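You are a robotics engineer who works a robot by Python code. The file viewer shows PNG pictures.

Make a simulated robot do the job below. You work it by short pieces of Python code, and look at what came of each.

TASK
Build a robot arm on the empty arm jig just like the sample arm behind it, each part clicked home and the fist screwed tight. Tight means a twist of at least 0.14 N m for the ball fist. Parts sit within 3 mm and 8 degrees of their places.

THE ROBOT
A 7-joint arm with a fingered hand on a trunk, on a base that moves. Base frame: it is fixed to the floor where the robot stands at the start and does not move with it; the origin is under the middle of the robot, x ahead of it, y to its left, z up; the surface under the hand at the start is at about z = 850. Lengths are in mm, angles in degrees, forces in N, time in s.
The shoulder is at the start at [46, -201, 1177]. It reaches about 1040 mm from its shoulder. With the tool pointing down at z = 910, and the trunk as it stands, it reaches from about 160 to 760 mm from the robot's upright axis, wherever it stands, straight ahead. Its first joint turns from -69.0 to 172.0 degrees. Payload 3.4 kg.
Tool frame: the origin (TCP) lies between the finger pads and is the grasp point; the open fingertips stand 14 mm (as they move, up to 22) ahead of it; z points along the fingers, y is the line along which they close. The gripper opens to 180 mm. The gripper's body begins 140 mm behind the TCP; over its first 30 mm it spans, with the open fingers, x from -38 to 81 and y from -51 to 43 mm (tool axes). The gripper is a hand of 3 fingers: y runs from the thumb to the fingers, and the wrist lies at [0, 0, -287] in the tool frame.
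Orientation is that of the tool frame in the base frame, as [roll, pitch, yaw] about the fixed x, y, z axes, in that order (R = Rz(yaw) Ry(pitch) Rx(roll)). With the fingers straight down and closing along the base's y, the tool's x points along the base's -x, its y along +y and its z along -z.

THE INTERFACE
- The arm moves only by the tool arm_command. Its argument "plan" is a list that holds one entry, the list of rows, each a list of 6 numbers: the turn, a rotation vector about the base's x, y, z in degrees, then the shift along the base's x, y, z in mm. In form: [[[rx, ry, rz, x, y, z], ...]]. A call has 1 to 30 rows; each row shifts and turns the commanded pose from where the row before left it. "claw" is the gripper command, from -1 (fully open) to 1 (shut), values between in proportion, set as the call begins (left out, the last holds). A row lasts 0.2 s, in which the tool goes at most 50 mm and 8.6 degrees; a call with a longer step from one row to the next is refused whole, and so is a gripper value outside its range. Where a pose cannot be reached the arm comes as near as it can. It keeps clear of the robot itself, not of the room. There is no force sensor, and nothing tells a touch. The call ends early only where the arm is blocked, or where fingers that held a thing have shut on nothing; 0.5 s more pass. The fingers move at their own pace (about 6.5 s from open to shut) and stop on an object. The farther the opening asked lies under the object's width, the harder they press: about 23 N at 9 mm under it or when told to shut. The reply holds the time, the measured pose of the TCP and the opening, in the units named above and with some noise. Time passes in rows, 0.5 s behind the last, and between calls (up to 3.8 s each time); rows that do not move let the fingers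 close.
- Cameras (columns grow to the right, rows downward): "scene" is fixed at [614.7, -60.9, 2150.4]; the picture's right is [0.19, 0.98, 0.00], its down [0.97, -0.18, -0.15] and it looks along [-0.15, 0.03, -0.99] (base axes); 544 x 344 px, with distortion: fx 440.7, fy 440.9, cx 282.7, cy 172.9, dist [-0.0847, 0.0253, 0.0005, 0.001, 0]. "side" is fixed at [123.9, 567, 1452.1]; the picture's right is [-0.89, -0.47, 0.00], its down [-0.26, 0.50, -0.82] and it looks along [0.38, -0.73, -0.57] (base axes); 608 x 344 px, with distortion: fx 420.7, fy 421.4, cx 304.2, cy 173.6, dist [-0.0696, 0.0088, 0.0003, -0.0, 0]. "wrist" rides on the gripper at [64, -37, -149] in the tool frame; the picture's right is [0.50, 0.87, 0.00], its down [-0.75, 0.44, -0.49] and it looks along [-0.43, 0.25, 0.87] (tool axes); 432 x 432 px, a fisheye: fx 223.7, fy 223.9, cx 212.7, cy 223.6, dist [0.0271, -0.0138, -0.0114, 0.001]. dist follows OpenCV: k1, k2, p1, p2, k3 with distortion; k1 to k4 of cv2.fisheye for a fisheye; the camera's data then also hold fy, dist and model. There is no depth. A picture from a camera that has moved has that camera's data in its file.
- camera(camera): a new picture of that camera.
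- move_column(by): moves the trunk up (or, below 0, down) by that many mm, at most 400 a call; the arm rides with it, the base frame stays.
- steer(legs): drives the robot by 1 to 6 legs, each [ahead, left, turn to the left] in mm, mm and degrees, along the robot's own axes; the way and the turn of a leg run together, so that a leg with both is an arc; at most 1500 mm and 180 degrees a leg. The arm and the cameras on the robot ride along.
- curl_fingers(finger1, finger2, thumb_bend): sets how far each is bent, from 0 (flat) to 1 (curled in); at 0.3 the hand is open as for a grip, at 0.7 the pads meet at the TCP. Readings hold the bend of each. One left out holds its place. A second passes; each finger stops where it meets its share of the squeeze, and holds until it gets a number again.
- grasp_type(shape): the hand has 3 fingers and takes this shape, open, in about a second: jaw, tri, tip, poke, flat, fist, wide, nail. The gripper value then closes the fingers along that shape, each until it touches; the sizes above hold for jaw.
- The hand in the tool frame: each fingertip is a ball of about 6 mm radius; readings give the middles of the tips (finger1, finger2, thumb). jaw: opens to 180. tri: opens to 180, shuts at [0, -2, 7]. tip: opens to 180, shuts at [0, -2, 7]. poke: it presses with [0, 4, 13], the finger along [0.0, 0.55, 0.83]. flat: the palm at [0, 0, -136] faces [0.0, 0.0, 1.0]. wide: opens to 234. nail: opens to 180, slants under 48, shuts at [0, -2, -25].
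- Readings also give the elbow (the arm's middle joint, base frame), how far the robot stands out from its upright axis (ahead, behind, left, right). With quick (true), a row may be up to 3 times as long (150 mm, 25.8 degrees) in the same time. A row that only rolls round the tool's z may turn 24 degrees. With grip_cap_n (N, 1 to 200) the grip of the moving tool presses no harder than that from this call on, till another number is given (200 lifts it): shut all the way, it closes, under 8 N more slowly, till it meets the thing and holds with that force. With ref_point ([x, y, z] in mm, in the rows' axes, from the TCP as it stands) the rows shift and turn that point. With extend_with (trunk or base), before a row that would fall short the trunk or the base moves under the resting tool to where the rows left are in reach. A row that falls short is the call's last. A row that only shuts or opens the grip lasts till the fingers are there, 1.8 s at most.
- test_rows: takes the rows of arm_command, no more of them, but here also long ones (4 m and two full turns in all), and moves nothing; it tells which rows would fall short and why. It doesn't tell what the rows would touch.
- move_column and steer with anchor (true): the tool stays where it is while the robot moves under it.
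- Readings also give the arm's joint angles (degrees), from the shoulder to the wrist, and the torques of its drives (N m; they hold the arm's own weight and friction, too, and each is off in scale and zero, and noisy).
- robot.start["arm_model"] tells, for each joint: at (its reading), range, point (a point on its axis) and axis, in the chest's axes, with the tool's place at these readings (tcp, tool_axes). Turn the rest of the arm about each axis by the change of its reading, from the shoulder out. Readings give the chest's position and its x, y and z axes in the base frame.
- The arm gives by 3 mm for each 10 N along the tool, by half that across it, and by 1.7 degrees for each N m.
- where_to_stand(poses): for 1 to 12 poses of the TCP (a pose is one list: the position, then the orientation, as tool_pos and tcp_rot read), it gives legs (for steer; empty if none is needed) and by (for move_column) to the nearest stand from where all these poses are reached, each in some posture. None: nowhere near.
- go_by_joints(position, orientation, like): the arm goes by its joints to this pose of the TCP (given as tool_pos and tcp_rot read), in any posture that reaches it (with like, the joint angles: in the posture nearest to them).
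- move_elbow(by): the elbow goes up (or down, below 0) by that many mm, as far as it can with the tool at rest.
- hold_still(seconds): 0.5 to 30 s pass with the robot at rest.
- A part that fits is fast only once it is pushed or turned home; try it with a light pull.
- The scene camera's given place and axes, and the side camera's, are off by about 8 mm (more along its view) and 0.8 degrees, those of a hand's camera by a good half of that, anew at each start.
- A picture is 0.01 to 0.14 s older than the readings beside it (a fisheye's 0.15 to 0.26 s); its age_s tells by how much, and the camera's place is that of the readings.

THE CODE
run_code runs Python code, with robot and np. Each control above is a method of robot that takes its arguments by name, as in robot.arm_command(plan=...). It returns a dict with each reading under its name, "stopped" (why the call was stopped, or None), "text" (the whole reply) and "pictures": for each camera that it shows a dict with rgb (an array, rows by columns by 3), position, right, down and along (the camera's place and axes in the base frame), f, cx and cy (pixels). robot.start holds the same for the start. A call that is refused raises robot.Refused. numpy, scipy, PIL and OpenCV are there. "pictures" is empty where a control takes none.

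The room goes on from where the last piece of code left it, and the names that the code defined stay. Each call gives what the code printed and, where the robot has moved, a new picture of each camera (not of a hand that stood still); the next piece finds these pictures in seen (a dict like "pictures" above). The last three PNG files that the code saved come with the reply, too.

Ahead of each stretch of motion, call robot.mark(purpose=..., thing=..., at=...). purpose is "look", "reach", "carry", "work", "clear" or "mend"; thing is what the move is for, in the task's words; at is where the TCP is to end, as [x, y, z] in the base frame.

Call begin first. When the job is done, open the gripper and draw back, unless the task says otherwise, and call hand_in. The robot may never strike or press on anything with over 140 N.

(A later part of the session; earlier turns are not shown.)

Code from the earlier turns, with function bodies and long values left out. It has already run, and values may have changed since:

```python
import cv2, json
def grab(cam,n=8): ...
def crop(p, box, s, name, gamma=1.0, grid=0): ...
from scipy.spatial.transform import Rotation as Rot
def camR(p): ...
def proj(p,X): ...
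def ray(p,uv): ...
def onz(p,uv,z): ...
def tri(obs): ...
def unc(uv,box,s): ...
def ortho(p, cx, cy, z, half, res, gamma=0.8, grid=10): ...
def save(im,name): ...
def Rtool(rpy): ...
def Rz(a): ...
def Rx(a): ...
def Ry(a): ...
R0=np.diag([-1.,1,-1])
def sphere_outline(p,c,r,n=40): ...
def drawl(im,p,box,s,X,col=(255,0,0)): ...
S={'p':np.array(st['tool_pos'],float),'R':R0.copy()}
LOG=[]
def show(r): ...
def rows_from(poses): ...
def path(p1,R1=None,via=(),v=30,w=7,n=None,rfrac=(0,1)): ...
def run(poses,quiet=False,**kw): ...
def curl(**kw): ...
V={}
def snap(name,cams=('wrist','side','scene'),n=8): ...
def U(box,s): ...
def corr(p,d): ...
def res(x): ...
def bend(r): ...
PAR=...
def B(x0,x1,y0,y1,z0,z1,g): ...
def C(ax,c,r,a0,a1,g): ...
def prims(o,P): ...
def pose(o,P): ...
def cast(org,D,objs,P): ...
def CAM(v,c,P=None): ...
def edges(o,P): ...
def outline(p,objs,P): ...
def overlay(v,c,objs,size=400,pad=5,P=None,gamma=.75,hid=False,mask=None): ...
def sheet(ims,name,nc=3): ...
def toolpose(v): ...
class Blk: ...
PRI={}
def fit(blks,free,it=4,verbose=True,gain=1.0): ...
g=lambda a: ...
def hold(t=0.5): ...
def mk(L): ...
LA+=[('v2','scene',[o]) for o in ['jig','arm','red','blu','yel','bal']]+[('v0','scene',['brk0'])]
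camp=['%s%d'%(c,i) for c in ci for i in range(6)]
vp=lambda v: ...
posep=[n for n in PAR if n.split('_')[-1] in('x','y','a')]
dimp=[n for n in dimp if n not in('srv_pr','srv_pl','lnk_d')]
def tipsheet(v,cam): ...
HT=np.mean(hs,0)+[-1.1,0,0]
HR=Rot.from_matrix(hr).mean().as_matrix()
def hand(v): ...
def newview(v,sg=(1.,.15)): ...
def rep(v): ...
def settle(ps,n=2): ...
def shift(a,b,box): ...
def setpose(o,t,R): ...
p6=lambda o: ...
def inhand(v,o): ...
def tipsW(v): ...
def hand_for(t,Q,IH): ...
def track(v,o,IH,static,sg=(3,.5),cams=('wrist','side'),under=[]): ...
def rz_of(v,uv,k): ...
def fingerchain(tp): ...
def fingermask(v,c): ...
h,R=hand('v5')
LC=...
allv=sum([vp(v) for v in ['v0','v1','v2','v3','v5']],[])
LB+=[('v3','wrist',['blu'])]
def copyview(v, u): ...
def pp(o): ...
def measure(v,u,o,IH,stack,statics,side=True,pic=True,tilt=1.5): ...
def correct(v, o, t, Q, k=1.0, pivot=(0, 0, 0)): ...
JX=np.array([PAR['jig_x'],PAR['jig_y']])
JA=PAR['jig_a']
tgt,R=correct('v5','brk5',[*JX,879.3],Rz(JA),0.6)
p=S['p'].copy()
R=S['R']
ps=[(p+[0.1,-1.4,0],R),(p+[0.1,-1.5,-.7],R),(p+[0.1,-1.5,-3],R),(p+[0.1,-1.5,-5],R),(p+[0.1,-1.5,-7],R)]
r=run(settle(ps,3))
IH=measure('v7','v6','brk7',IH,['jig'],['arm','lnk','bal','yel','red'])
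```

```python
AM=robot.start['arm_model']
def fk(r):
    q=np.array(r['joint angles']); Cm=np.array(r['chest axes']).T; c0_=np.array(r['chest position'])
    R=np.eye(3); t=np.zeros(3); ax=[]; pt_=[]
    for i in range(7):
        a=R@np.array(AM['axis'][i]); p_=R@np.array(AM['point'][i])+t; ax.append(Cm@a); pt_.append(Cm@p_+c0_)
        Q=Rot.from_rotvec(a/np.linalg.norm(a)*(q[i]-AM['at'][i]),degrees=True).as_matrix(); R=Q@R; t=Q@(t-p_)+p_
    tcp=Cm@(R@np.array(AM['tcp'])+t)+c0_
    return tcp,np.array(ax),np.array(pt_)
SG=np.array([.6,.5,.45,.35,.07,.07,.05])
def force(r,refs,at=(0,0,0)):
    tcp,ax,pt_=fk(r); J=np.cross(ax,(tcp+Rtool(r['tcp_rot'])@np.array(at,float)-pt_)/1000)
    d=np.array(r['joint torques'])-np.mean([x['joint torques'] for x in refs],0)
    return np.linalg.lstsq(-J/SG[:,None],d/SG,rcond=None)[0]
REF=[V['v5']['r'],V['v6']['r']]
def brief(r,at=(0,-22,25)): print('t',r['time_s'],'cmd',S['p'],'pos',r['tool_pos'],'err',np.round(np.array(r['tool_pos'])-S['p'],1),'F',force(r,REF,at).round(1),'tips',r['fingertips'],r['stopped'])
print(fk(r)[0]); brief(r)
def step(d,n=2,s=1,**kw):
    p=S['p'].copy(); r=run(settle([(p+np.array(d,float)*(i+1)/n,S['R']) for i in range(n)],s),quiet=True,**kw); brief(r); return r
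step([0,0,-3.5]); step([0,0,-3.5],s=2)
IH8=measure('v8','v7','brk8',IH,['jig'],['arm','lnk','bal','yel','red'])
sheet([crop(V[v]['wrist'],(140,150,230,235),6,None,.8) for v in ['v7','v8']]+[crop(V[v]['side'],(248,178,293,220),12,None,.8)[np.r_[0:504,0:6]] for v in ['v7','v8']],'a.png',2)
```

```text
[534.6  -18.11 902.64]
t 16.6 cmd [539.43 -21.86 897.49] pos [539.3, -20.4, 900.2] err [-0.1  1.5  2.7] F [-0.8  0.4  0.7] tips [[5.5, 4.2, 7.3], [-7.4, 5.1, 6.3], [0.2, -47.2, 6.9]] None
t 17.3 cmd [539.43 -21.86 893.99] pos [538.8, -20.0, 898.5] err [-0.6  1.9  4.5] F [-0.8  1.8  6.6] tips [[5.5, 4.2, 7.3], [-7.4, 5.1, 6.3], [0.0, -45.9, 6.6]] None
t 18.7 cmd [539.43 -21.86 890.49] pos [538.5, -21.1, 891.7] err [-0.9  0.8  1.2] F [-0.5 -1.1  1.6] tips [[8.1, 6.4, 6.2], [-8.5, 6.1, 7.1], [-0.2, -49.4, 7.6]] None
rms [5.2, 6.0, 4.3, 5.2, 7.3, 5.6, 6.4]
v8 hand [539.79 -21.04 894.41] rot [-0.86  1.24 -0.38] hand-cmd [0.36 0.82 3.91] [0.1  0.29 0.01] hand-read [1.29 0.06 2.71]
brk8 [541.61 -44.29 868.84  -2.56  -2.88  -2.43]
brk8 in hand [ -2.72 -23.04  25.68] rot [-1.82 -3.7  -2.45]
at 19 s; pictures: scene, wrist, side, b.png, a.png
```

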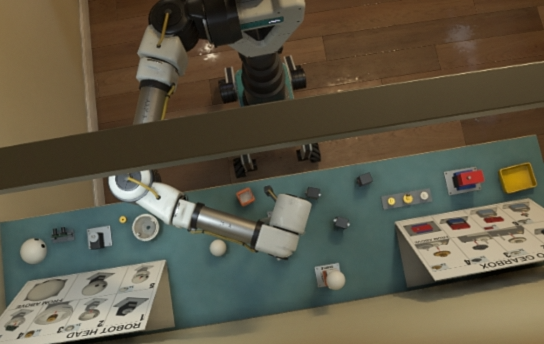

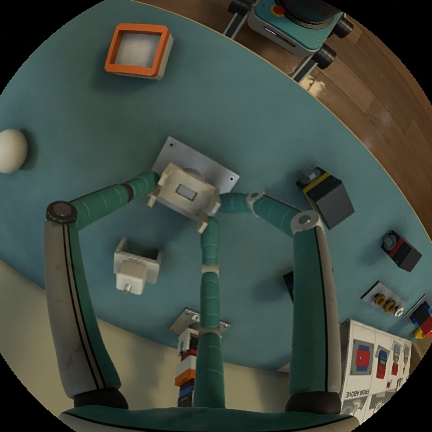

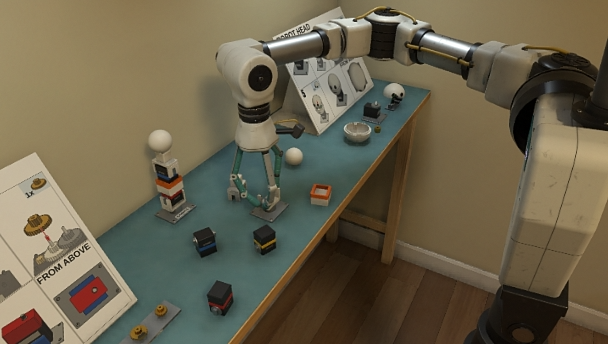

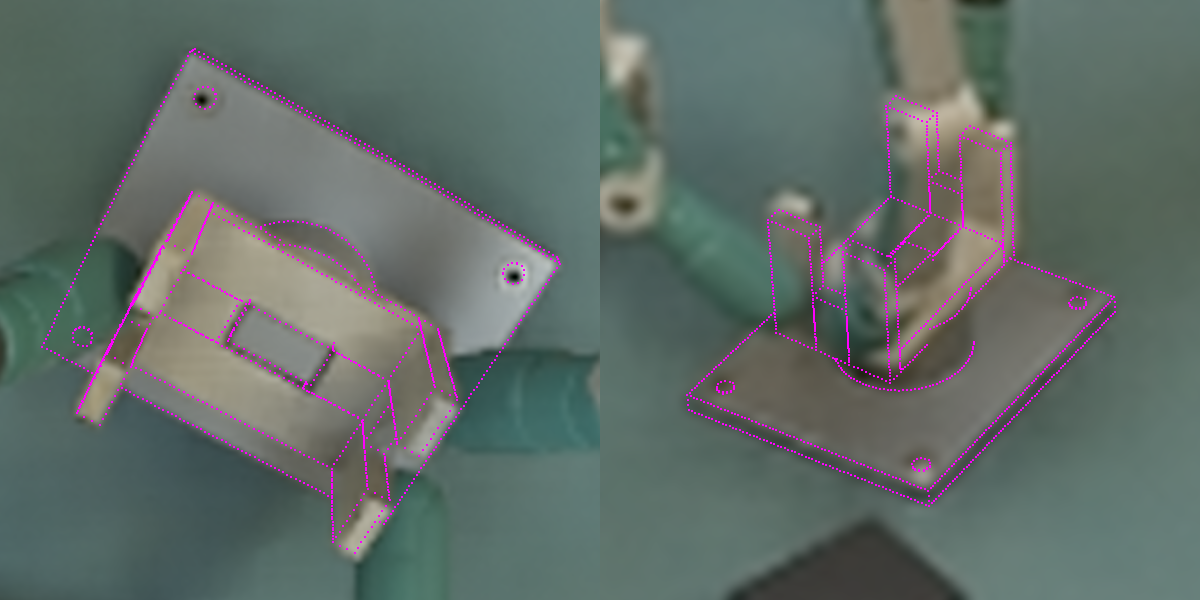

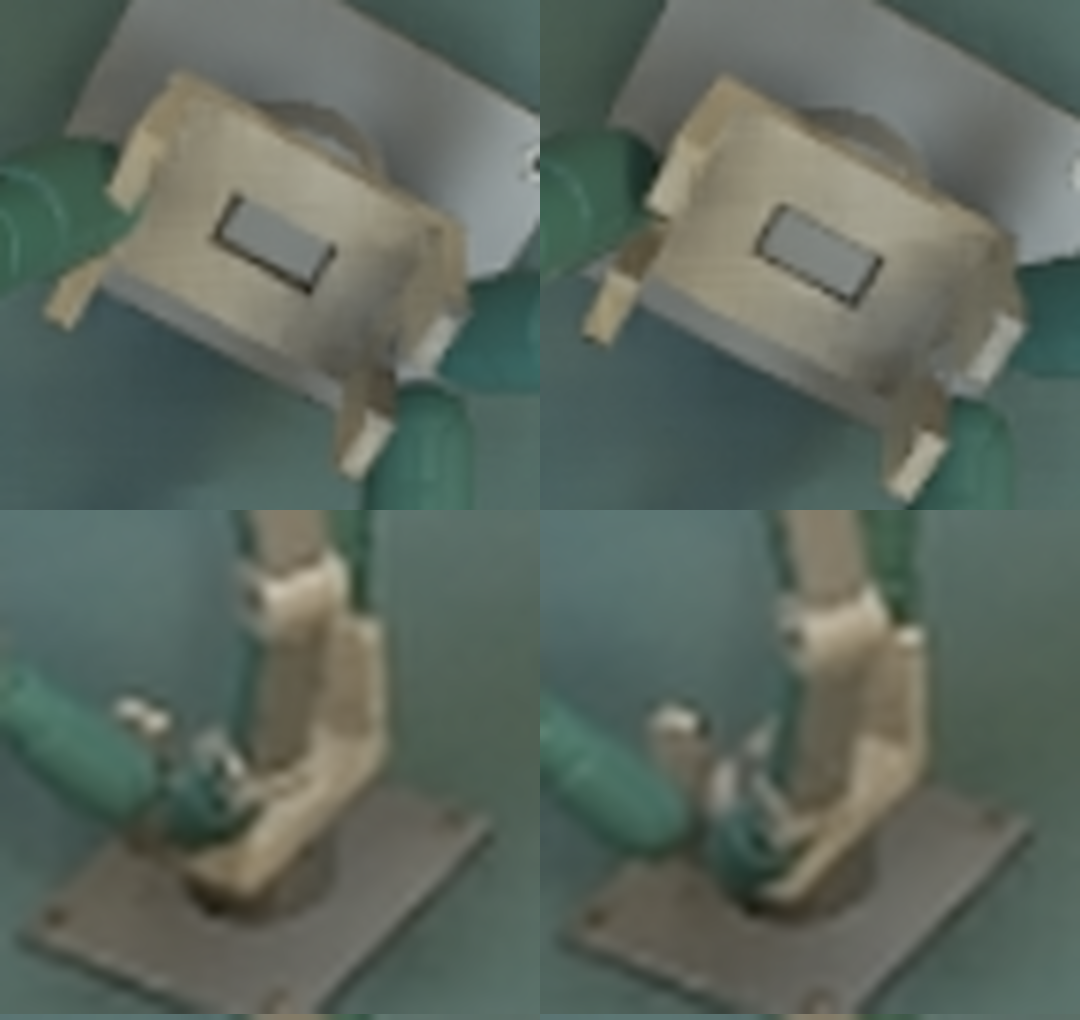

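```python
for v in ['v6','v7','v8']:
    o='brk'+v[1:]; z=PAR[o+'_z']; setpose(o,[PAR[o+'_x'] if v=='v6' else JX[0],PAR[o+'_y'] if v=='v6' else JX[1],max(z,872)],Rz(JA))
    for n in p6(o): PRI.pop(n,None)
    L=[(v,'wrist',[s_]) for s_ in ['arm','lnk','bal','yel','red']]+[(v,'wrist',[o,'jig'])]
    fit(mk(L),vp(v)+[o+'_z',o+'_y']+([o+'_x'] if v=='v6' else []),it=10,gain=1.3,verbose=False); pp(o); inhand(v,o)
    fit(mk(L),vp(v)+p6(o),it=10,gain=1.3,verbose=False); pp(o); inhand(v,o); rep(v)
sheet([overlay(v,c,['brk'+v[1:],'jig'],size=600,pad=3) for v in ['v7','v8'] for c in ['wrist','side']],'b.png',2)
for a,b,c in LOG[-5:]: print(c['joint torques'],c['bend'],c['finger_gap'],c['tcp_rot'])
```

```text
brk6 [539.58 -42.07 878.    -1.74   0.     0.  ]
brk6 in hand [ -2.09 -22.75  29.81] rot [-0.96 -1.21  0.28]
brk6 [539.76 -41.92 876.56  -1.36   0.72   2.25]
brk6 in hand [ -2.3  -22.59  31.26] rot [-0.58  1.05  0.96]
v6 hand [538.43 -19.16 907.75] rot [-0.78  1.21 -0.26] hand-cmd [-0.91  1.2   3.26] [0.22 0.26 0.09] hand-read [0.43 0.04 2.25]
brk7 [539.74 -43.48 873.76  -1.74   0.     0.  ]
brk7 in hand [ -1.94 -22.79  28.37] rot [-0.95 -1.23  0.38]
brk7 [540.69 -43.49 872.78  -1.32   0.    -2.46]
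brk7 in hand [ -2.91 -22.76  29.33] rot [-0.53 -3.67  0.4 ]
v7 hand [538.72 -20.52 902.02] rot [-0.78  1.22 -0.34] hand-cmd [-0.71  1.34  4.52] [0.13 0.27 0.09] hand-read [-0.58 -0.12  1.82]
brk8 [539.74 -43.05 872.11  -1.74   0.     0.  ]
brk8 in hand [ -0.77 -21.87  22.44] rot [-0.87 -1.24  0.41]
brk8 [540.48 -43.13 871.33  -1.93  -0.36  -2.12]
brk8 in hand [ -1.52 -21.93  23.2 ] rot [-1.08 -3.37  0.08]
v8 hand [539.79 -21.03 894.4 ] rot [-0.86  1.25 -0.39] hand-cmd [0.36 0.83 3.91] [0.09 0.3  0.01] hand-read [1.29 0.07 2.7 ]
[22.12, -0.76, 10.08, -2.41, 0.54, -0.23, -0.09] [0.7, 0.69, 0.52] 37.0 [179.8, -1.6, 179.8]
[22.0, -0.62, 11.13, -1.92, 0.65, -0.21, 0.05] [0.7, 0.69, 0.52] 37.0 [-179.8, -1.1, 179.3]
[22.37, -1.1, 9.97, -2.88, 0.27, -0.23, 0.02] [0.69, 0.69, 0.52] 36.6 [-179.5, -1.1, 179.2]
[19.75, -0.01, 7.28, -2.75, -0.27, -0.01, 0.0] [0.69, 0.69, 0.52] 36.3 [-179.5, -1.1, 179.2]
[21.76, -0.64, 10.26, -1.59, 0.51, -0.66, -0.06] [0.68, 0.68, 0.51] 40.8 [-179.5, -1.2, 179.2]
at 19 s; pictures: b.png
```

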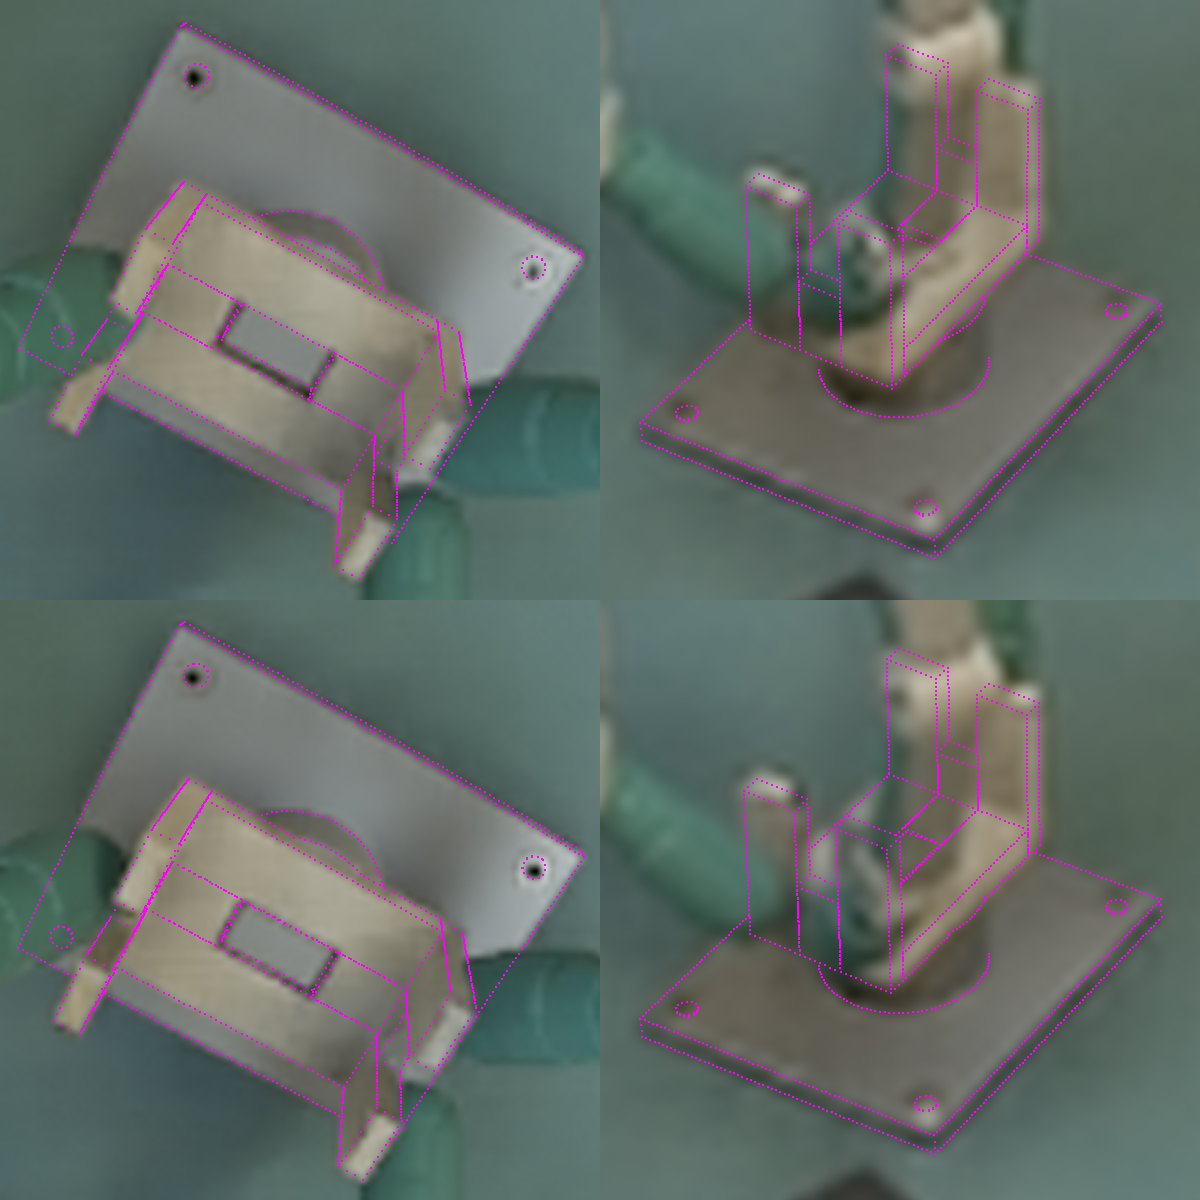

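```python
robot.mark(purpose='work',thing='shoulder bracket',at=[539,-21,897])
step([0,0,5.5],n=3,s=2)
def seated(v,u,o,o0,stack,statics,free=('z',),side=False):
    newview(v); copyview(v,u); L=[(v,'wrist',[s_]) for s_ in statics]
    fit(mk(L),vp(v),it=8,gain=1.3,verbose=False); setpose(o,*pose(o0,PAR))
    L+=[(v,'wrist',[o]+stack)]+([(v,'side',[o]+stack)] if side else [])
    bl=mk(L); fit(bl,vp(v)+[o+'_'+k for k in free],it=12,gain=1.3,verbose=False); print([round(float(b.rms),1) for b in bl]); rep(v); pp(o); inhand(v,o)
    sheet([overlay(a,c,[b]+stack,size=600,pad=3) for a,b in [(u,o0),(v,o)] for c in ['wrist','side']],'b.png',2)
setpose('brk8',[*JX,872.1],Rz(JA))
seated('v9','v8','brk9','brk8',['jig'],['arm','lnk','bal','yel','red'])
```

```text
t 20.3 cmd [539.43 -21.86 895.99] pos [537.9, -20.1, 896.5] err [-1.5  1.8  0.5] F [-0.7 -0.7 -1.1] tips [[10.3, 5.1, 5.6], [-12.3, 6.2, 8.0], [0.0, -49.2, 8.6]] None
[5.4, 6.0, 4.1, 5.6, 7.1, 4.8]
v9 hand [538.88 -20.15 899.24] rot [-0.87  1.17 -0.22] hand-cmd [-0.55  1.71  3.24] [ 0.26  0.23 -0.01] hand-read [ 0.98 -0.05  2.74]
brk9 [539.74 -43.12 872.12  -1.74   0.     0.  ]
brk9 in hand [ -1.77 -22.84  27.19] rot [-0.86 -1.17  0.24]
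at 20 s; pictures: scene, wrist, side, b.png
```

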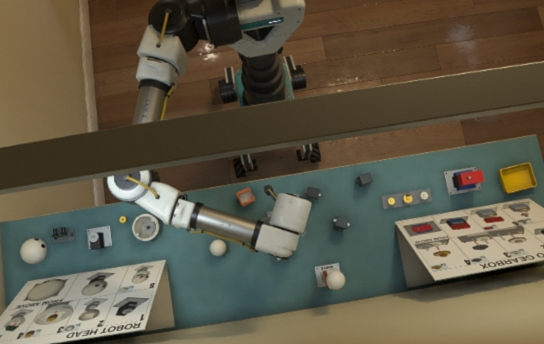

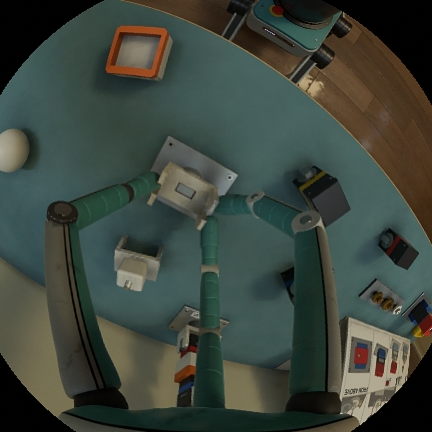

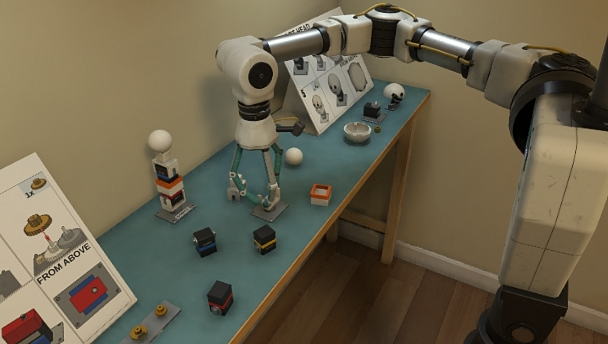

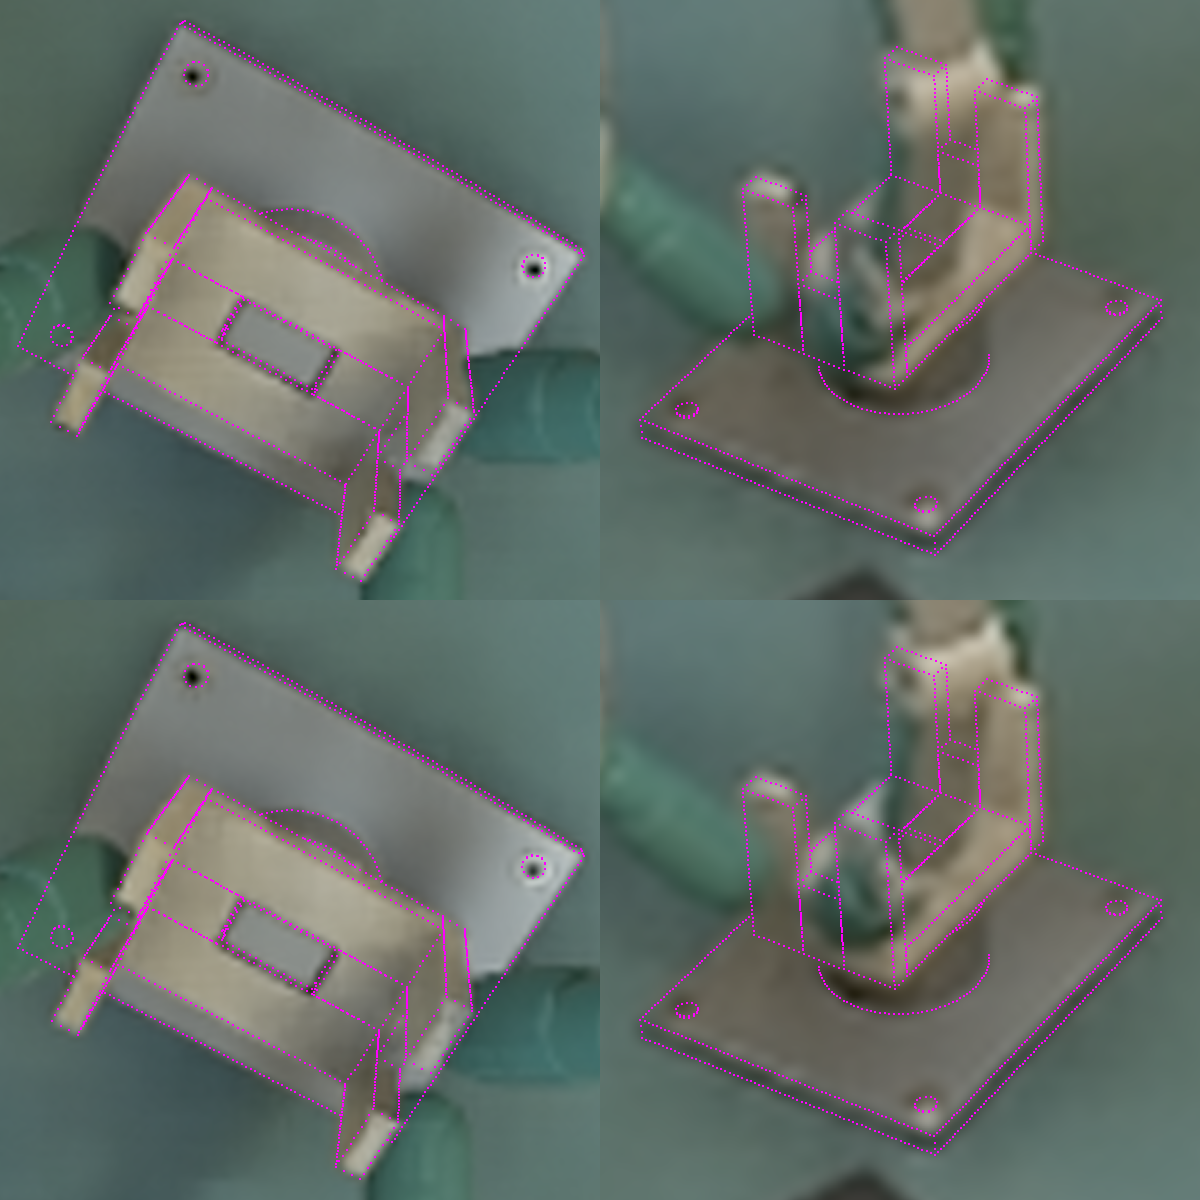

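```python
r=run([(S['p'].copy(),S['R'])],claw=1,grip_cap_n=15); brief(r)
r=step([0,0,2.5],n=2,s=2); show(r)
seated('v10','v9','brk10','brk9',['jig'],['arm','lnk','bal','yel','red'])
```

```text
t 21.7 stop None pos [538.3, -20.2, 897.4] rot [-179.8, -1.0, 179.1] err [-1.1  1.7  1.4] rerr [ 0.29  0.06 -0.03]
   gap 37.3 bend [0.7, 0.71, 0.52] tips [[4.9, 4.7, 6.5], [-2.7, 2.8, 6.0], [0.0, -44.0, 6.0]]
   q [97.7, 26.8, -92.3, 89.0, -87.0, 89.7, 153.0] tau [23.57, 0.44, 10.77, -3.21, -0.03, -0.23, -0.12] elbow [404.3, -343.8, 1189.6] base [-0.9, 2.1, 0.2]
t 21.7 cmd [539.43 -21.86 895.99] pos [538.3, -20.2, 897.4] err [-1.1  1.7  1.4] F [-2.1  1.  -1.4] tips [[4.9, 4.7, 6.5], [-2.7, 2.8, 6.0], [0.0, -44.0, 6.0]] None
t 22.6 cmd [539.43 -21.86 898.49] pos [538.3, -20.5, 897.8] err [-1.1  1.4 -0.7] F [-1.8  1.8 -6.5] tips [[4.0, 4.3, 7.2], [-2.5, 4.2, 5.3], [-0.2, -44.3, 7.1]] None
t 22.6 stop None pos [538.3, -20.5, 897.8] rot [-179.9, -1.1, 179.1] err [-1.1  1.4 -0.7] rerr [ 0.39  0.15 -0.03]
   gap 37.1 bend [0.7, 0.71, 0.53] tips [[4.0, 4.3, 7.2], [-2.5, 4.2, 5.3], [-0.2, -44.3, 7.1]]
   q [97.7, 27.0, -92.2, 89.2, -86.9, 89.7, 153.0] tau [25.8, 1.27, 12.64, -2.67, 0.24, 0.16, -0.13] elbow [402.0, -346.1, 1192.8] base [-0.9, 2.1, 0.2]
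[5.2, 6.1, 4.1, 5.5, 6.7, 5.0]
v10 hand [538.54 -19.86 899.53] rot [-0.98  1.28 -0.14] hand-cmd [-0.89  2.    1.03] [ 0.33  0.33 -0.12] hand-read [0.24 0.64 1.73]
brk10 [539.74 -43.12 872.54  -1.74   0.     0.  ]
brk10 in hand [ -2.2  -23.16  27.01] rot [-0.75 -1.27  0.17]
at 23 s; pictures: scene, wrist, side, b.png
```

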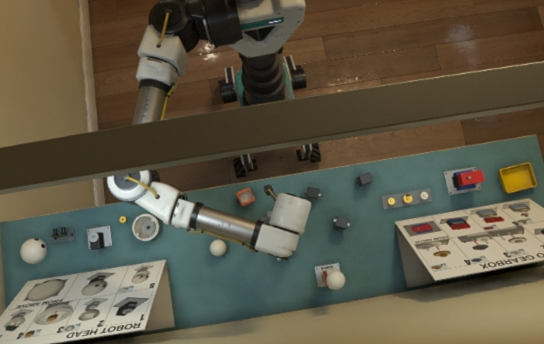

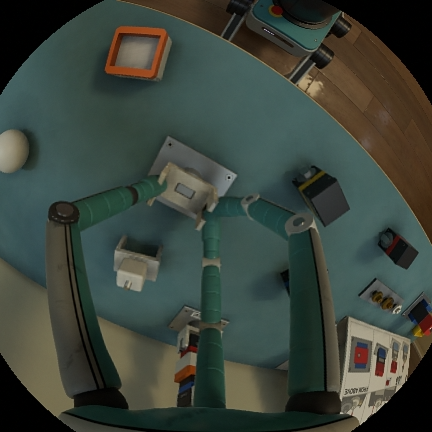

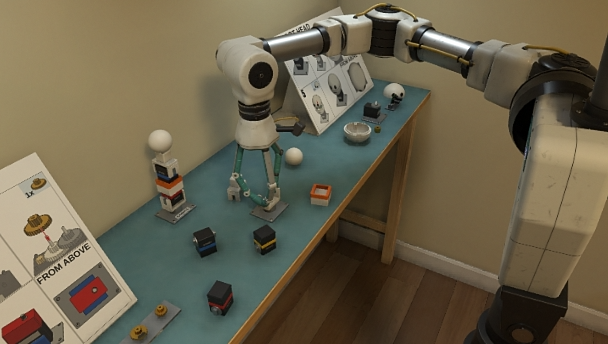

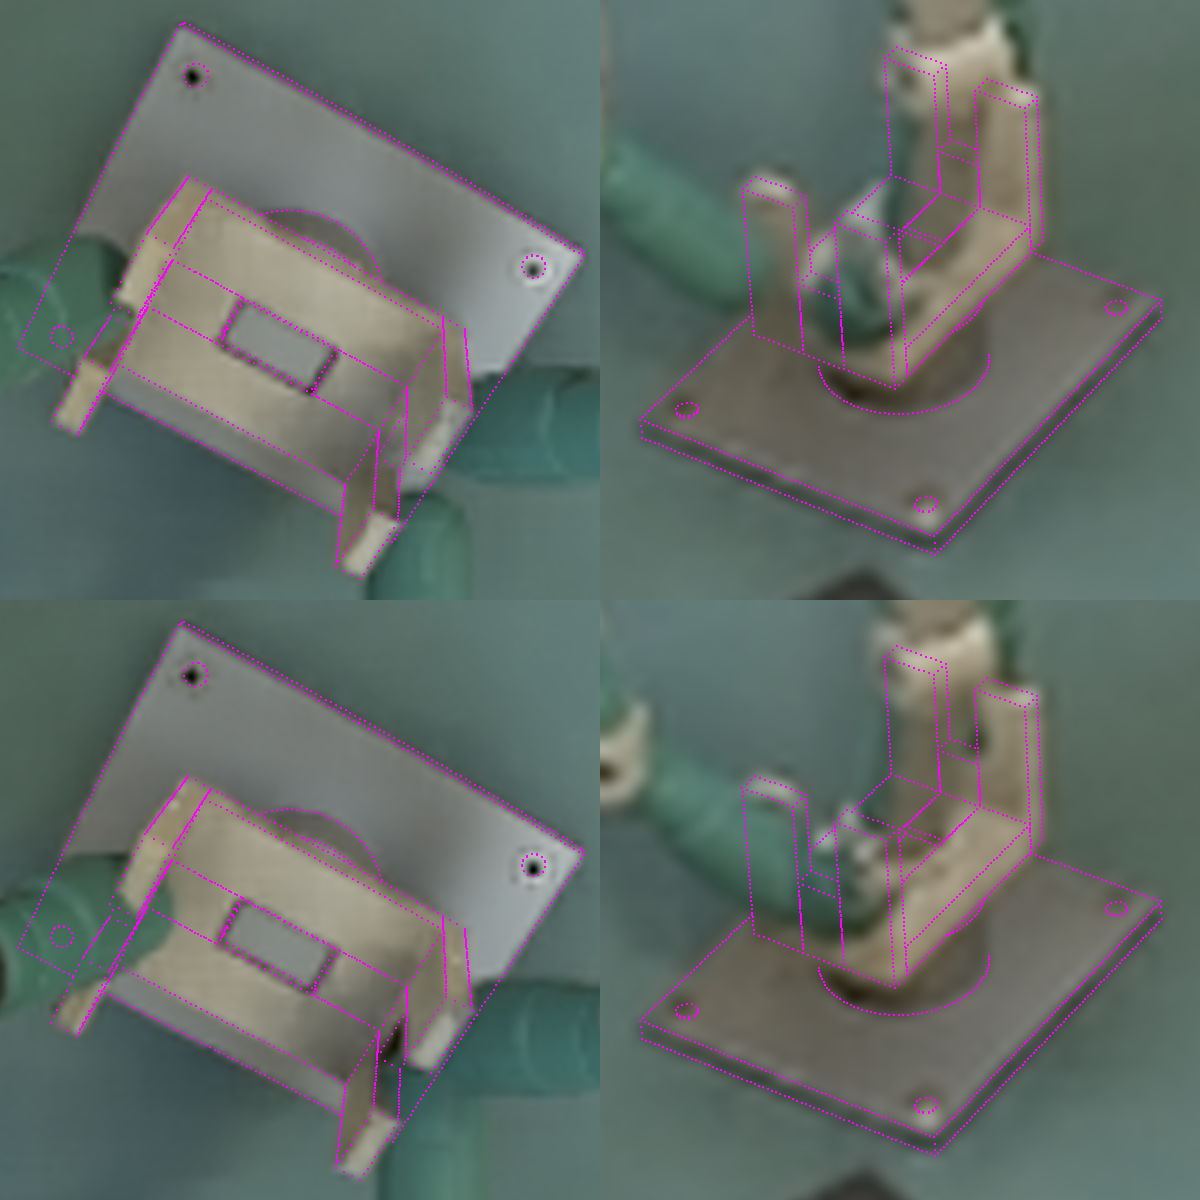

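```python
robot.mark(purpose='clear',thing='shoulder bracket',at=[535,-15,950])
r=curl(finger1=bend(24),finger2=bend(24),thumb_bend=bend(60))
setpose('brk',[*JX,872.0],Rz(JA))
for psi in [8.6,98.6,188.6]:
    ps=[(np.array([539,-21,960.]),S['R']),(np.array([505,100,960.]),Rz(psi/2)@R0),(np.array([473,217,950.]),Rz(psi)@R0),(np.array([473,217,890.]),Rz(psi)@R0),(np.array([473,217,960.]),Rz(psi)@R0),(np.array([540,-45,960.]),Rz(psi-10.3)@R0),(np.array([540,-45,915.]),Rz(psi-10.3)@R0)]
    print(psi,robot.test_rows(plan=[rows_from(ps)])['text'])
```

```text
t 23.7 stop None pos [539.4, -20.3, 897.8] rot [-179.7, -1.0, 179.2] err [-0.   1.6 -0.7] rerr [0.19 0.06 0.07]
   gap 60.1 bend [0.62, 0.62, 0.46] tips [[20.8, 12.1, 7.0], [-21.2, 12.1, 7.5], [-0.4, -59.7, 6.5]]
   q [97.8, 26.8, -92.2, 88.9, -86.9, 89.9, 152.8] tau [22.37, -0.91, 10.95, -1.68, 0.54, -0.23, 0.09] elbow [404.7, -345.8, 1192.0] base [-0.9, 2.1, 0.2]
8.6 every row is in reach
fingertips at the last pose, as now bent (base frame): [[519.0, -31.0, 908.0], [561.0, -33.0, 907.0], [537.0, -104.0, 908.0]]
98.6 every row is in reach
fingertips at the last pose, as now bent (base frame): [[527.0, -65.0, 908.0], [528.0, -23.0, 907.0], [599.0, -46.0, 908.0]]
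188.6 every row is in reach
fingertips at the last pose, as now bent (base frame): [[560.0, -57.0, 908.0], [518.0, -55.0, 907.0], [541.0, 16.0, 908.0]]
at 24 s; pictures: scene, wrist, side
```

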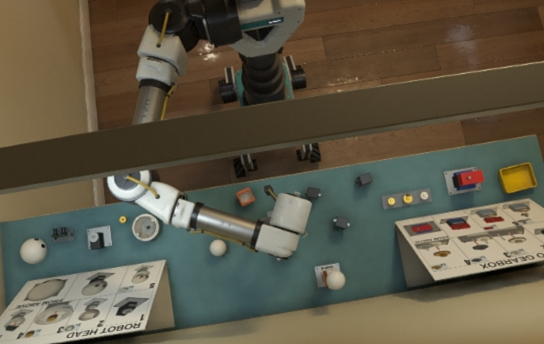

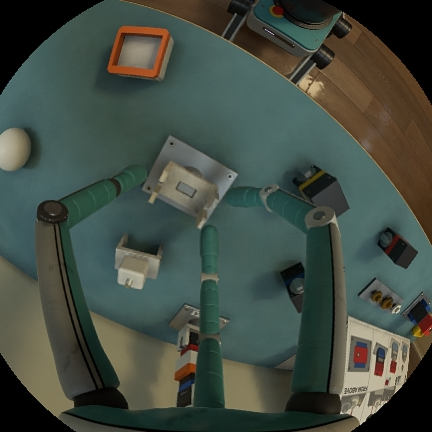

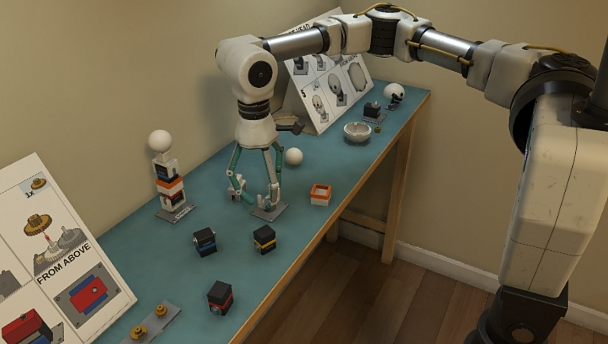

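```python
newview('v11'); copyview('v11','v10')
robot.mark(purpose='reach',thing='red servo',at=[473.5,217,895])
p=S['p'].copy()
r=run(path([508,95,965],Rz(4)@R0,via=[p+[0,0,40],p+[0,0,67]],v=28,rfrac=(.3,1)))
newview('v12',(3,.5))
def claw_r(r_): return 1-2*(2*r_-12)/180
Rg=Rz(PAR['red_a'])@R0
r=run(settle(path([474,216,932],Rg,via=[[474,216,962]],v=24),2),claw=claw_r(33),grip_cap_n=200)
newview('v13',(2,.2))
crop(V['v12']['wrist'],(90,240,220,400),7,'a.png',.7)
sheet([overlay('v13','wrist',[o]) for o in ['red','yel','blu']],'b.png')
```

```text
t 25.9 stop None pos [507.7, 95.3, 965.6] rot [-179.9, -0.2, -175.9] err [-0.3  0.3  0.6] rerr [-0.11  0.19  0.1 ]
   gap 60.1 bend [0.62, 0.62, 0.46] tips [[20.8, 12.1, 7.0], [-21.2, 12.1, 7.5], [-0.4, -59.7, 6.5]]
   q [102.7, 12.0, -88.6, 83.4, -82.9, 93.9, 157.7] tau [22.12, 1.07, 10.62, -2.53, 0.53, -0.26, -0.05] elbow [427.0, -247.8, 1228.8] base [-0.9, 2.1, 0.2]
t 27.9 stop None pos [474.8, 218.1, 932.5] rot [180.0, -0.2, -171.7] err [0.8 2.1 0.5] rerr [-0.03  0.2  -0.26]
   gap 53.8 bend [0.58, 0.58, 0.58] tips [[28.1, 16.6, 7.0], [-28.5, 16.9, 7.0], [-0.4, -34.0, 7.6]]
   q [100.6, -5.0, -90.3, 72.2, -84.5, 90.9, 159.0] tau [22.06, 1.45, 10.54, -1.87, 0.44, -0.32, 0.01] elbow [425.8, -135.5, 1211.7] base [-0.9, 2.1, 0.2]
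at 28 s; pictures: scene, wrist, side, a.png, b.png
```

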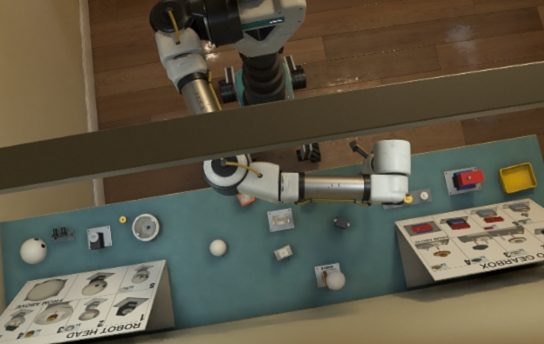

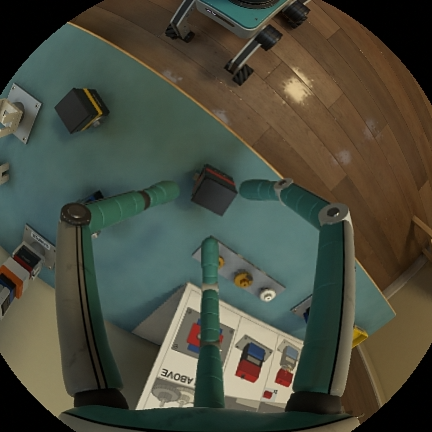

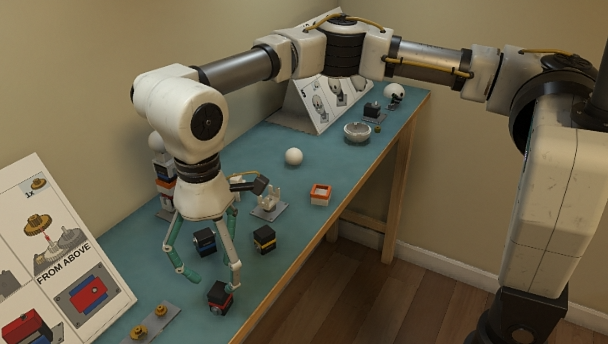

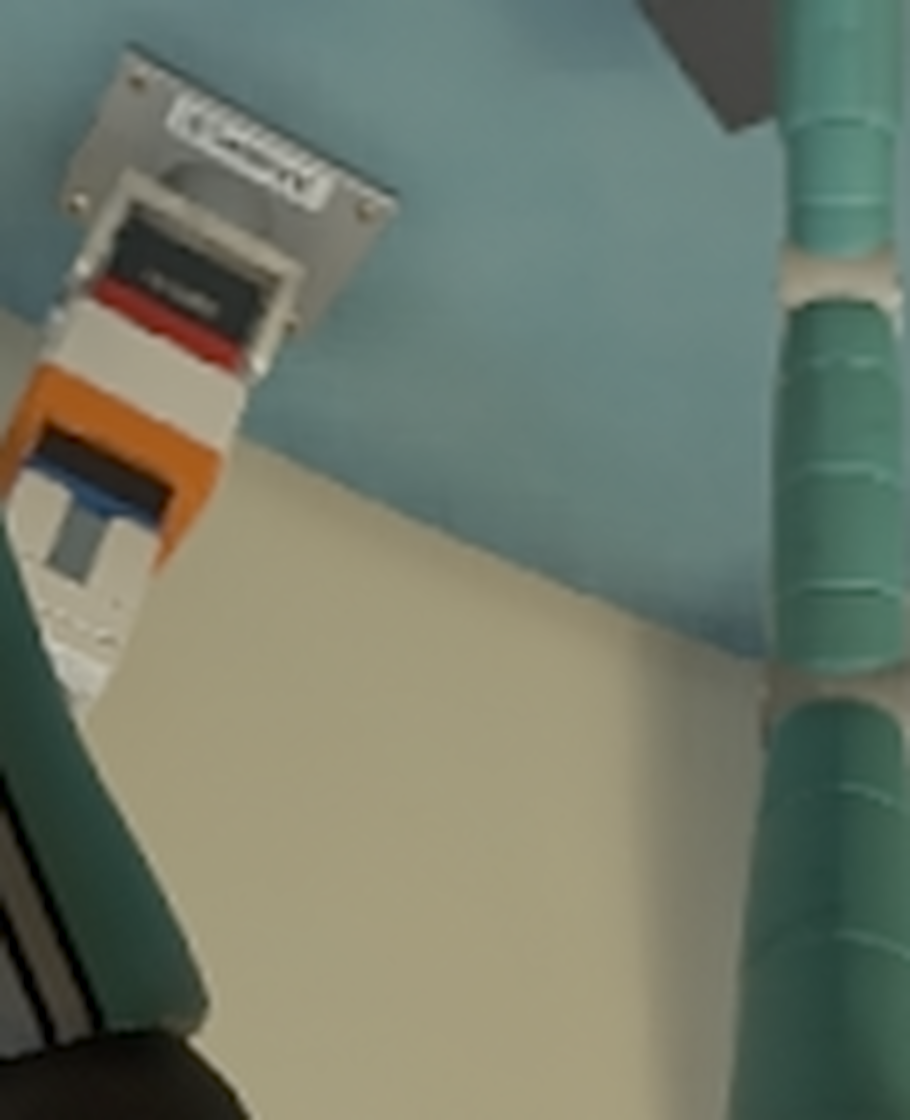

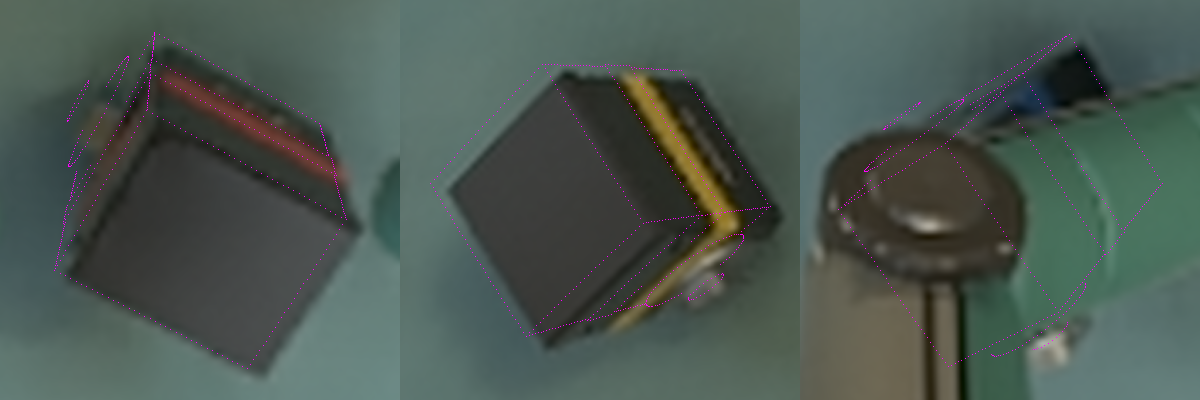

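```python
def coarse(v,L,rng=4,st_=2):
    bl=mk([a+(2,7) for a in L]); n0,n1='%s.wrist0'%v,'%s.wrist1'%v; b0,b1=PAR[n0],PAR[n1]; best=None
    for a in np.arange(-rng,rng+.1,st_):
        for b_ in np.arange(-rng,rng+.1,st_):
            P={**PAR,n0:b0+a,n1:b1+b_}; e=0
            for b in bl: b.lin(P,[]); e+=np.log(b.rms)
            if best is None or e<best[0]: best=(e,a,b_)
    PAR[n0]=b0+best[1]; PAR[n1]=b1+best[2]
def locate(v,groups,co=True):
    L=[(v,'wrist',g_ if isinstance(g_,list) else [g_]) for g_ in groups]
    if co: coarse(v,L)
    for k in range(2): bl=mk(L); fit(bl,vp(v),it=7,gain=1.3,verbose=False)
    print([round(float(b.rms),1) for b in bl]); rep(v); return L
L13=locate('v13',['red','yel',['brk','jig']])
L12=locate('v12',['red','yel','blu',['brk','jig'],'arm','lnk'])
L11=locate('v11',['red','yel','bal',['brk','jig'],'arm','lnk'],False)
fit(mk(L11+L12+L13+[('v1','side',[o]) for o in ['red','blu']]+[('v13','side',['brk','jig'])]),vp('v11')+vp('v12')+vp('v13')+['red_x','red_y','red_a','blu_x','blu_y','blu_a','brk_x','brk_y','brk_z','brk_a'],it=8,gain=1.2)
SX=np.array([721.5,60.3]); SMP=['jigS','brkS','redS','lnkS','bluS','armS','balS']
for o,z,a in zip(SMP,[852.6,872,880,913,928,950,1004],[0,0,0,90,90,90,0]): setpose(o,[*SX,z],Rz(JA+a))
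sheet([overlay('v12','wrist',SMP,size=600),overlay('v0','wrist',SMP,size=600),overlay('v0','side',SMP,size=600),overlay('v1','wrist',SMP,size=600)],'a.png',2)
sheet([overlay('v13','wrist',['red']),overlay('v12','wrist',['blu']),overlay('v12','wrist',['brk','jig'])],'b.png')
```

```text
[4.5, 6.6, 6.5]
v13 hand [473.18 214.88 935.09] rot [ 8.22  0.17 -0.07] hand-cmd [-0.82 -1.12  3.09] [-0.07  0.17 -0.35] hand-read [-1.62 -3.22  2.59]
[5.8, 7.2, 4.6, 4.5, 6.3]
v12 hand [507.71  93.97 967.67] rot [ 4.02  0.12 -0.18] hand-cmd [-0.29 -1.03  2.67] [-0.18  0.12  0.02] hand-read [ 0.01 -1.33  2.07]
[6.7, 6.1, 4.2, 4.8, 5.0, 5.9]
v11 hand [539.18 -20.37 901.7 ] rot [-0.78  1.16 -0.23] hand-cmd [-0.25  1.49  3.21] [0.25 0.21 0.09] hand-read [-0.22 -0.07  3.9 ]
step 0.08 rms [6.7, 6.1, 4.2, 4.8, 5.0, 5.9, 5.8, 7.1, 4.7, 4.5, 6.3, 4.5, 6.5, 6.5, 5.8, 8.9, 8.9]
v11.wrist0=1.97(0.06)  v11.wrist1=0.82(0.06)  v11.wrist2=-0.92(0.03)  v11.wrist3=0.09(0.02)  v11.wrist4=-0.19(0.01)  v11.wrist5=0.00(0.01)  v12.wrist0=1.74(0.12)  v12.wrist1=-0.18(0.12)  v12.wrist2=-1.15(0.10)  v12.wrist3=0.09(0.02)  v12.wrist4=-0.19(0.02)  v12.wrist5=-0.12(0.02)  v13.wrist0=-1.48(0.12)  v13.wrist1=-1.09(0.12)  v13.wrist2=-1.31(0.12)  v13.wrist3=0.16(0.03)  v13.wrist4=-0.23(0.03)  v13.wrist5=-0.03(0.02)  red_x=473.40(0.05)  red_y=218.95(0.07)  red_a=8.36(0.16)  blu_x=582.62(0.11)  blu_y=124.50(0.09)  blu_a=-28.43(0.34)  brk_x=539.95(0.05)  brk_y=-43.00(0.04)  brk_z=871.99(0.10)  brk_a=-1.81(0.09)
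at 28 s; pictures: a.png, b.png
```

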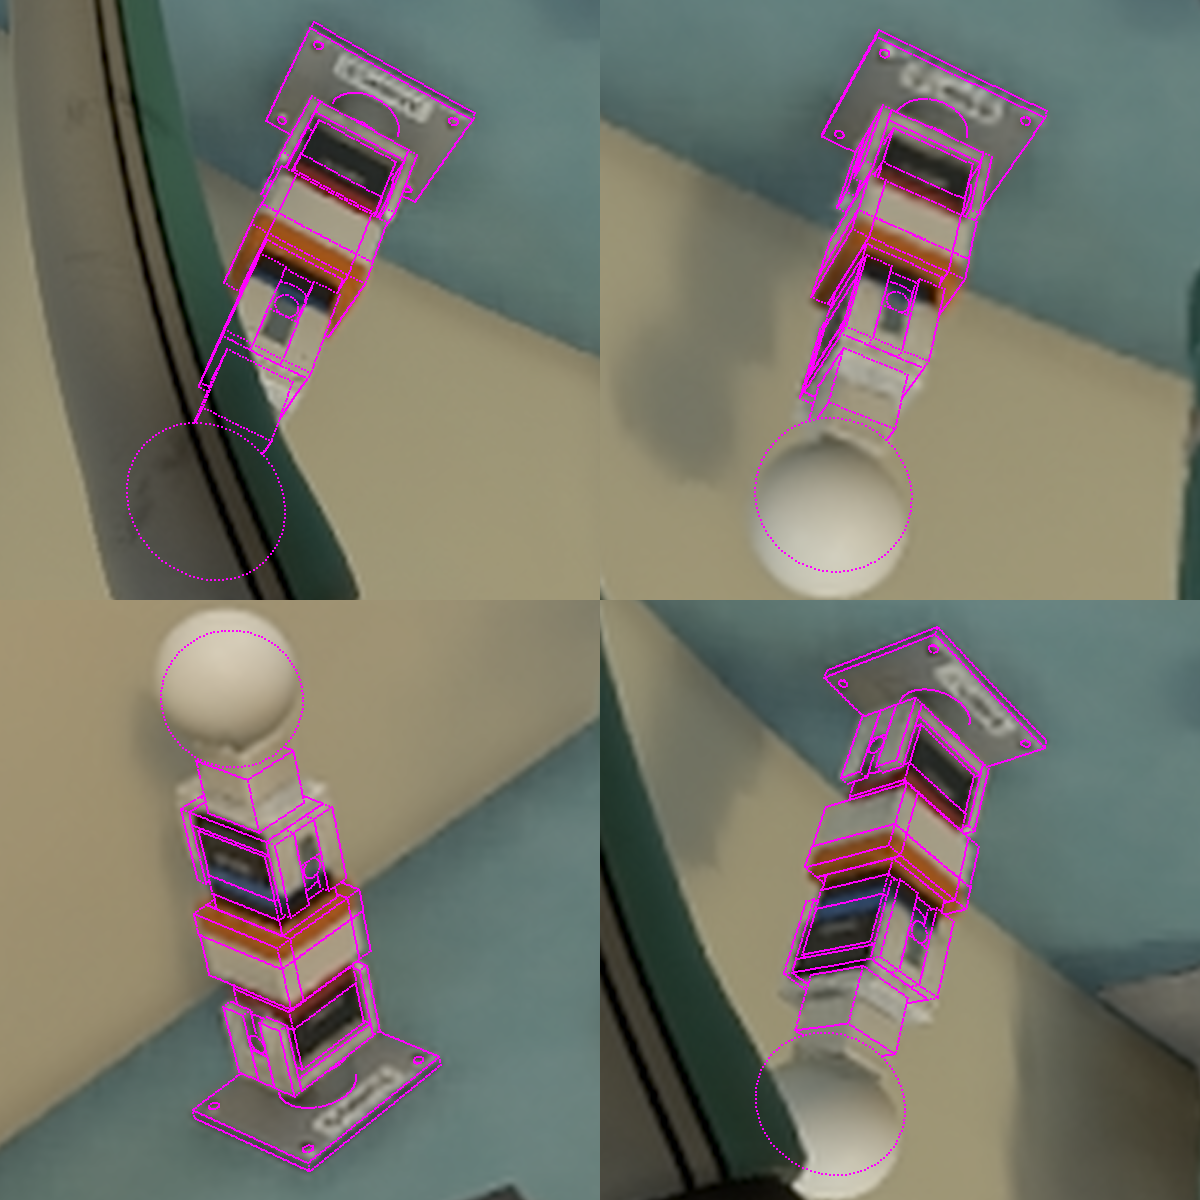

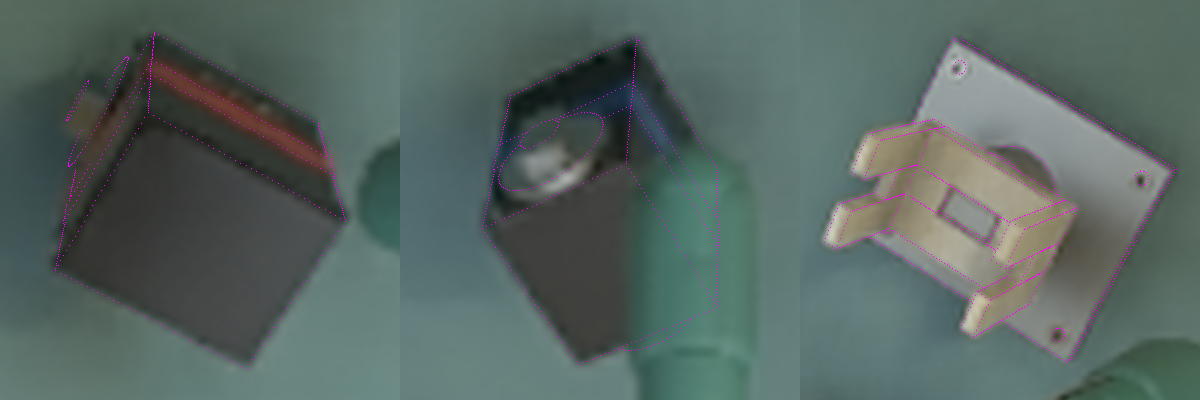

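```python
for o,z in zip(SMP,[852.6,872,879,911,933,957,1010.5]): PAR[o+'_z']=z
LS=[('v12','wrist',SMP),('v0','wrist',SMP),('v0','side',SMP),('v1','wrist',SMP)]
fit(mk(LS),[o+'_z' for o in SMP[1:]],it=6,gain=1.3,verbose=False)
fit(mk(LS),[o+'_'+k for o in SMP for k in 'xyz'],it=6,gain=1.3)
sheet([overlay('v12','wrist',SMP,size=600),overlay('v0','wrist',SMP,size=600),overlay('v0','side',SMP,size=600),overlay('v1','wrist',SMP,size=600)],'a.png',2)
def to_hand(v,h1,R1):
    h,R=hand(v); c,Rc=V[v]['cmd']; return c+np.array(h1)-h,R1@R.T@Rc
Rg=Rz(PAR['red_a'])@R0; goal=np.array([PAR['red_x'],PAR['red_y'],895.5])-2*Rg[:,1]
tgt,R=to_hand('v13',goal,Rg)
r=run(settle(path(tgt,R,v=12),3))
newview('v14'); copyview('v14','v13'); locate('v14',['red','yel'],False); IH=inhand('v14','red')
crop(V['v14']['wrist'],(150,150,280,270),8,'b.png',.7)
```

```text
step 0.14 rms [8.4, 6.4, 7.7, 7.5]
jigS_x=721.06(0.24)  jigS_y=60.61(0.14)  jigS_z=852.30(0.22)  brkS_x=721.96(0.17)  brkS_y=60.49(0.11)  brkS_z=872.14(0.20)  redS_x=721.85(0.27)  redS_y=59.97(0.15)  redS_z=883.75(0.29)  lnkS_x=721.97(0.19)  lnkS_y=60.32(0.10)  lnkS_z=915.30(0.14)  bluS_x=721.65(0.21)  bluS_y=60.42(0.13)  bluS_z=933.37(0.26)  armS_x=721.84(0.15)  armS_y=60.47(0.09)  armS_z=958.67(0.13)  balS_x=722.57(0.34)  balS_y=60.51(0.18)  balS_z=1012.84(0.28)
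t 29.6 stop None pos [474.1, 218.9, 893.3] rot [-179.9, 0.2, -171.3] err [-0.1  0.9  0.7] rerr [-0.2   0.07 -0.04]
   gap 53.8 bend [0.58, 0.58, 0.58] tips [[28.1, 16.6, 7.0], [-28.5, 16.9, 7.0], [-0.4, -34.0, 7.6]]
   q [97.8, -5.2, -92.6, 72.6, -86.9, 88.0, 159.0] tau [21.9, 0.47, 10.25, -2.28, 0.44, -0.11, 0.09] elbow [426.3, -134.2, 1195.7] base [-0.9, 2.1, 0.2]
[4.4, 6.9]
v14 hand [473.25 216.76 895.16] rot [ 8.62 -0.05 -0.01] hand-cmd [-0.94 -1.28  2.51] [-0.13  0.24 -0.12] hand-read [-0.85 -2.14  1.86]
red in hand [-0.44  2.15 42.52] rot [-0.26  0.05  0.01]
at 30 s; pictures: scene, wrist, side, a.png, b.png
```

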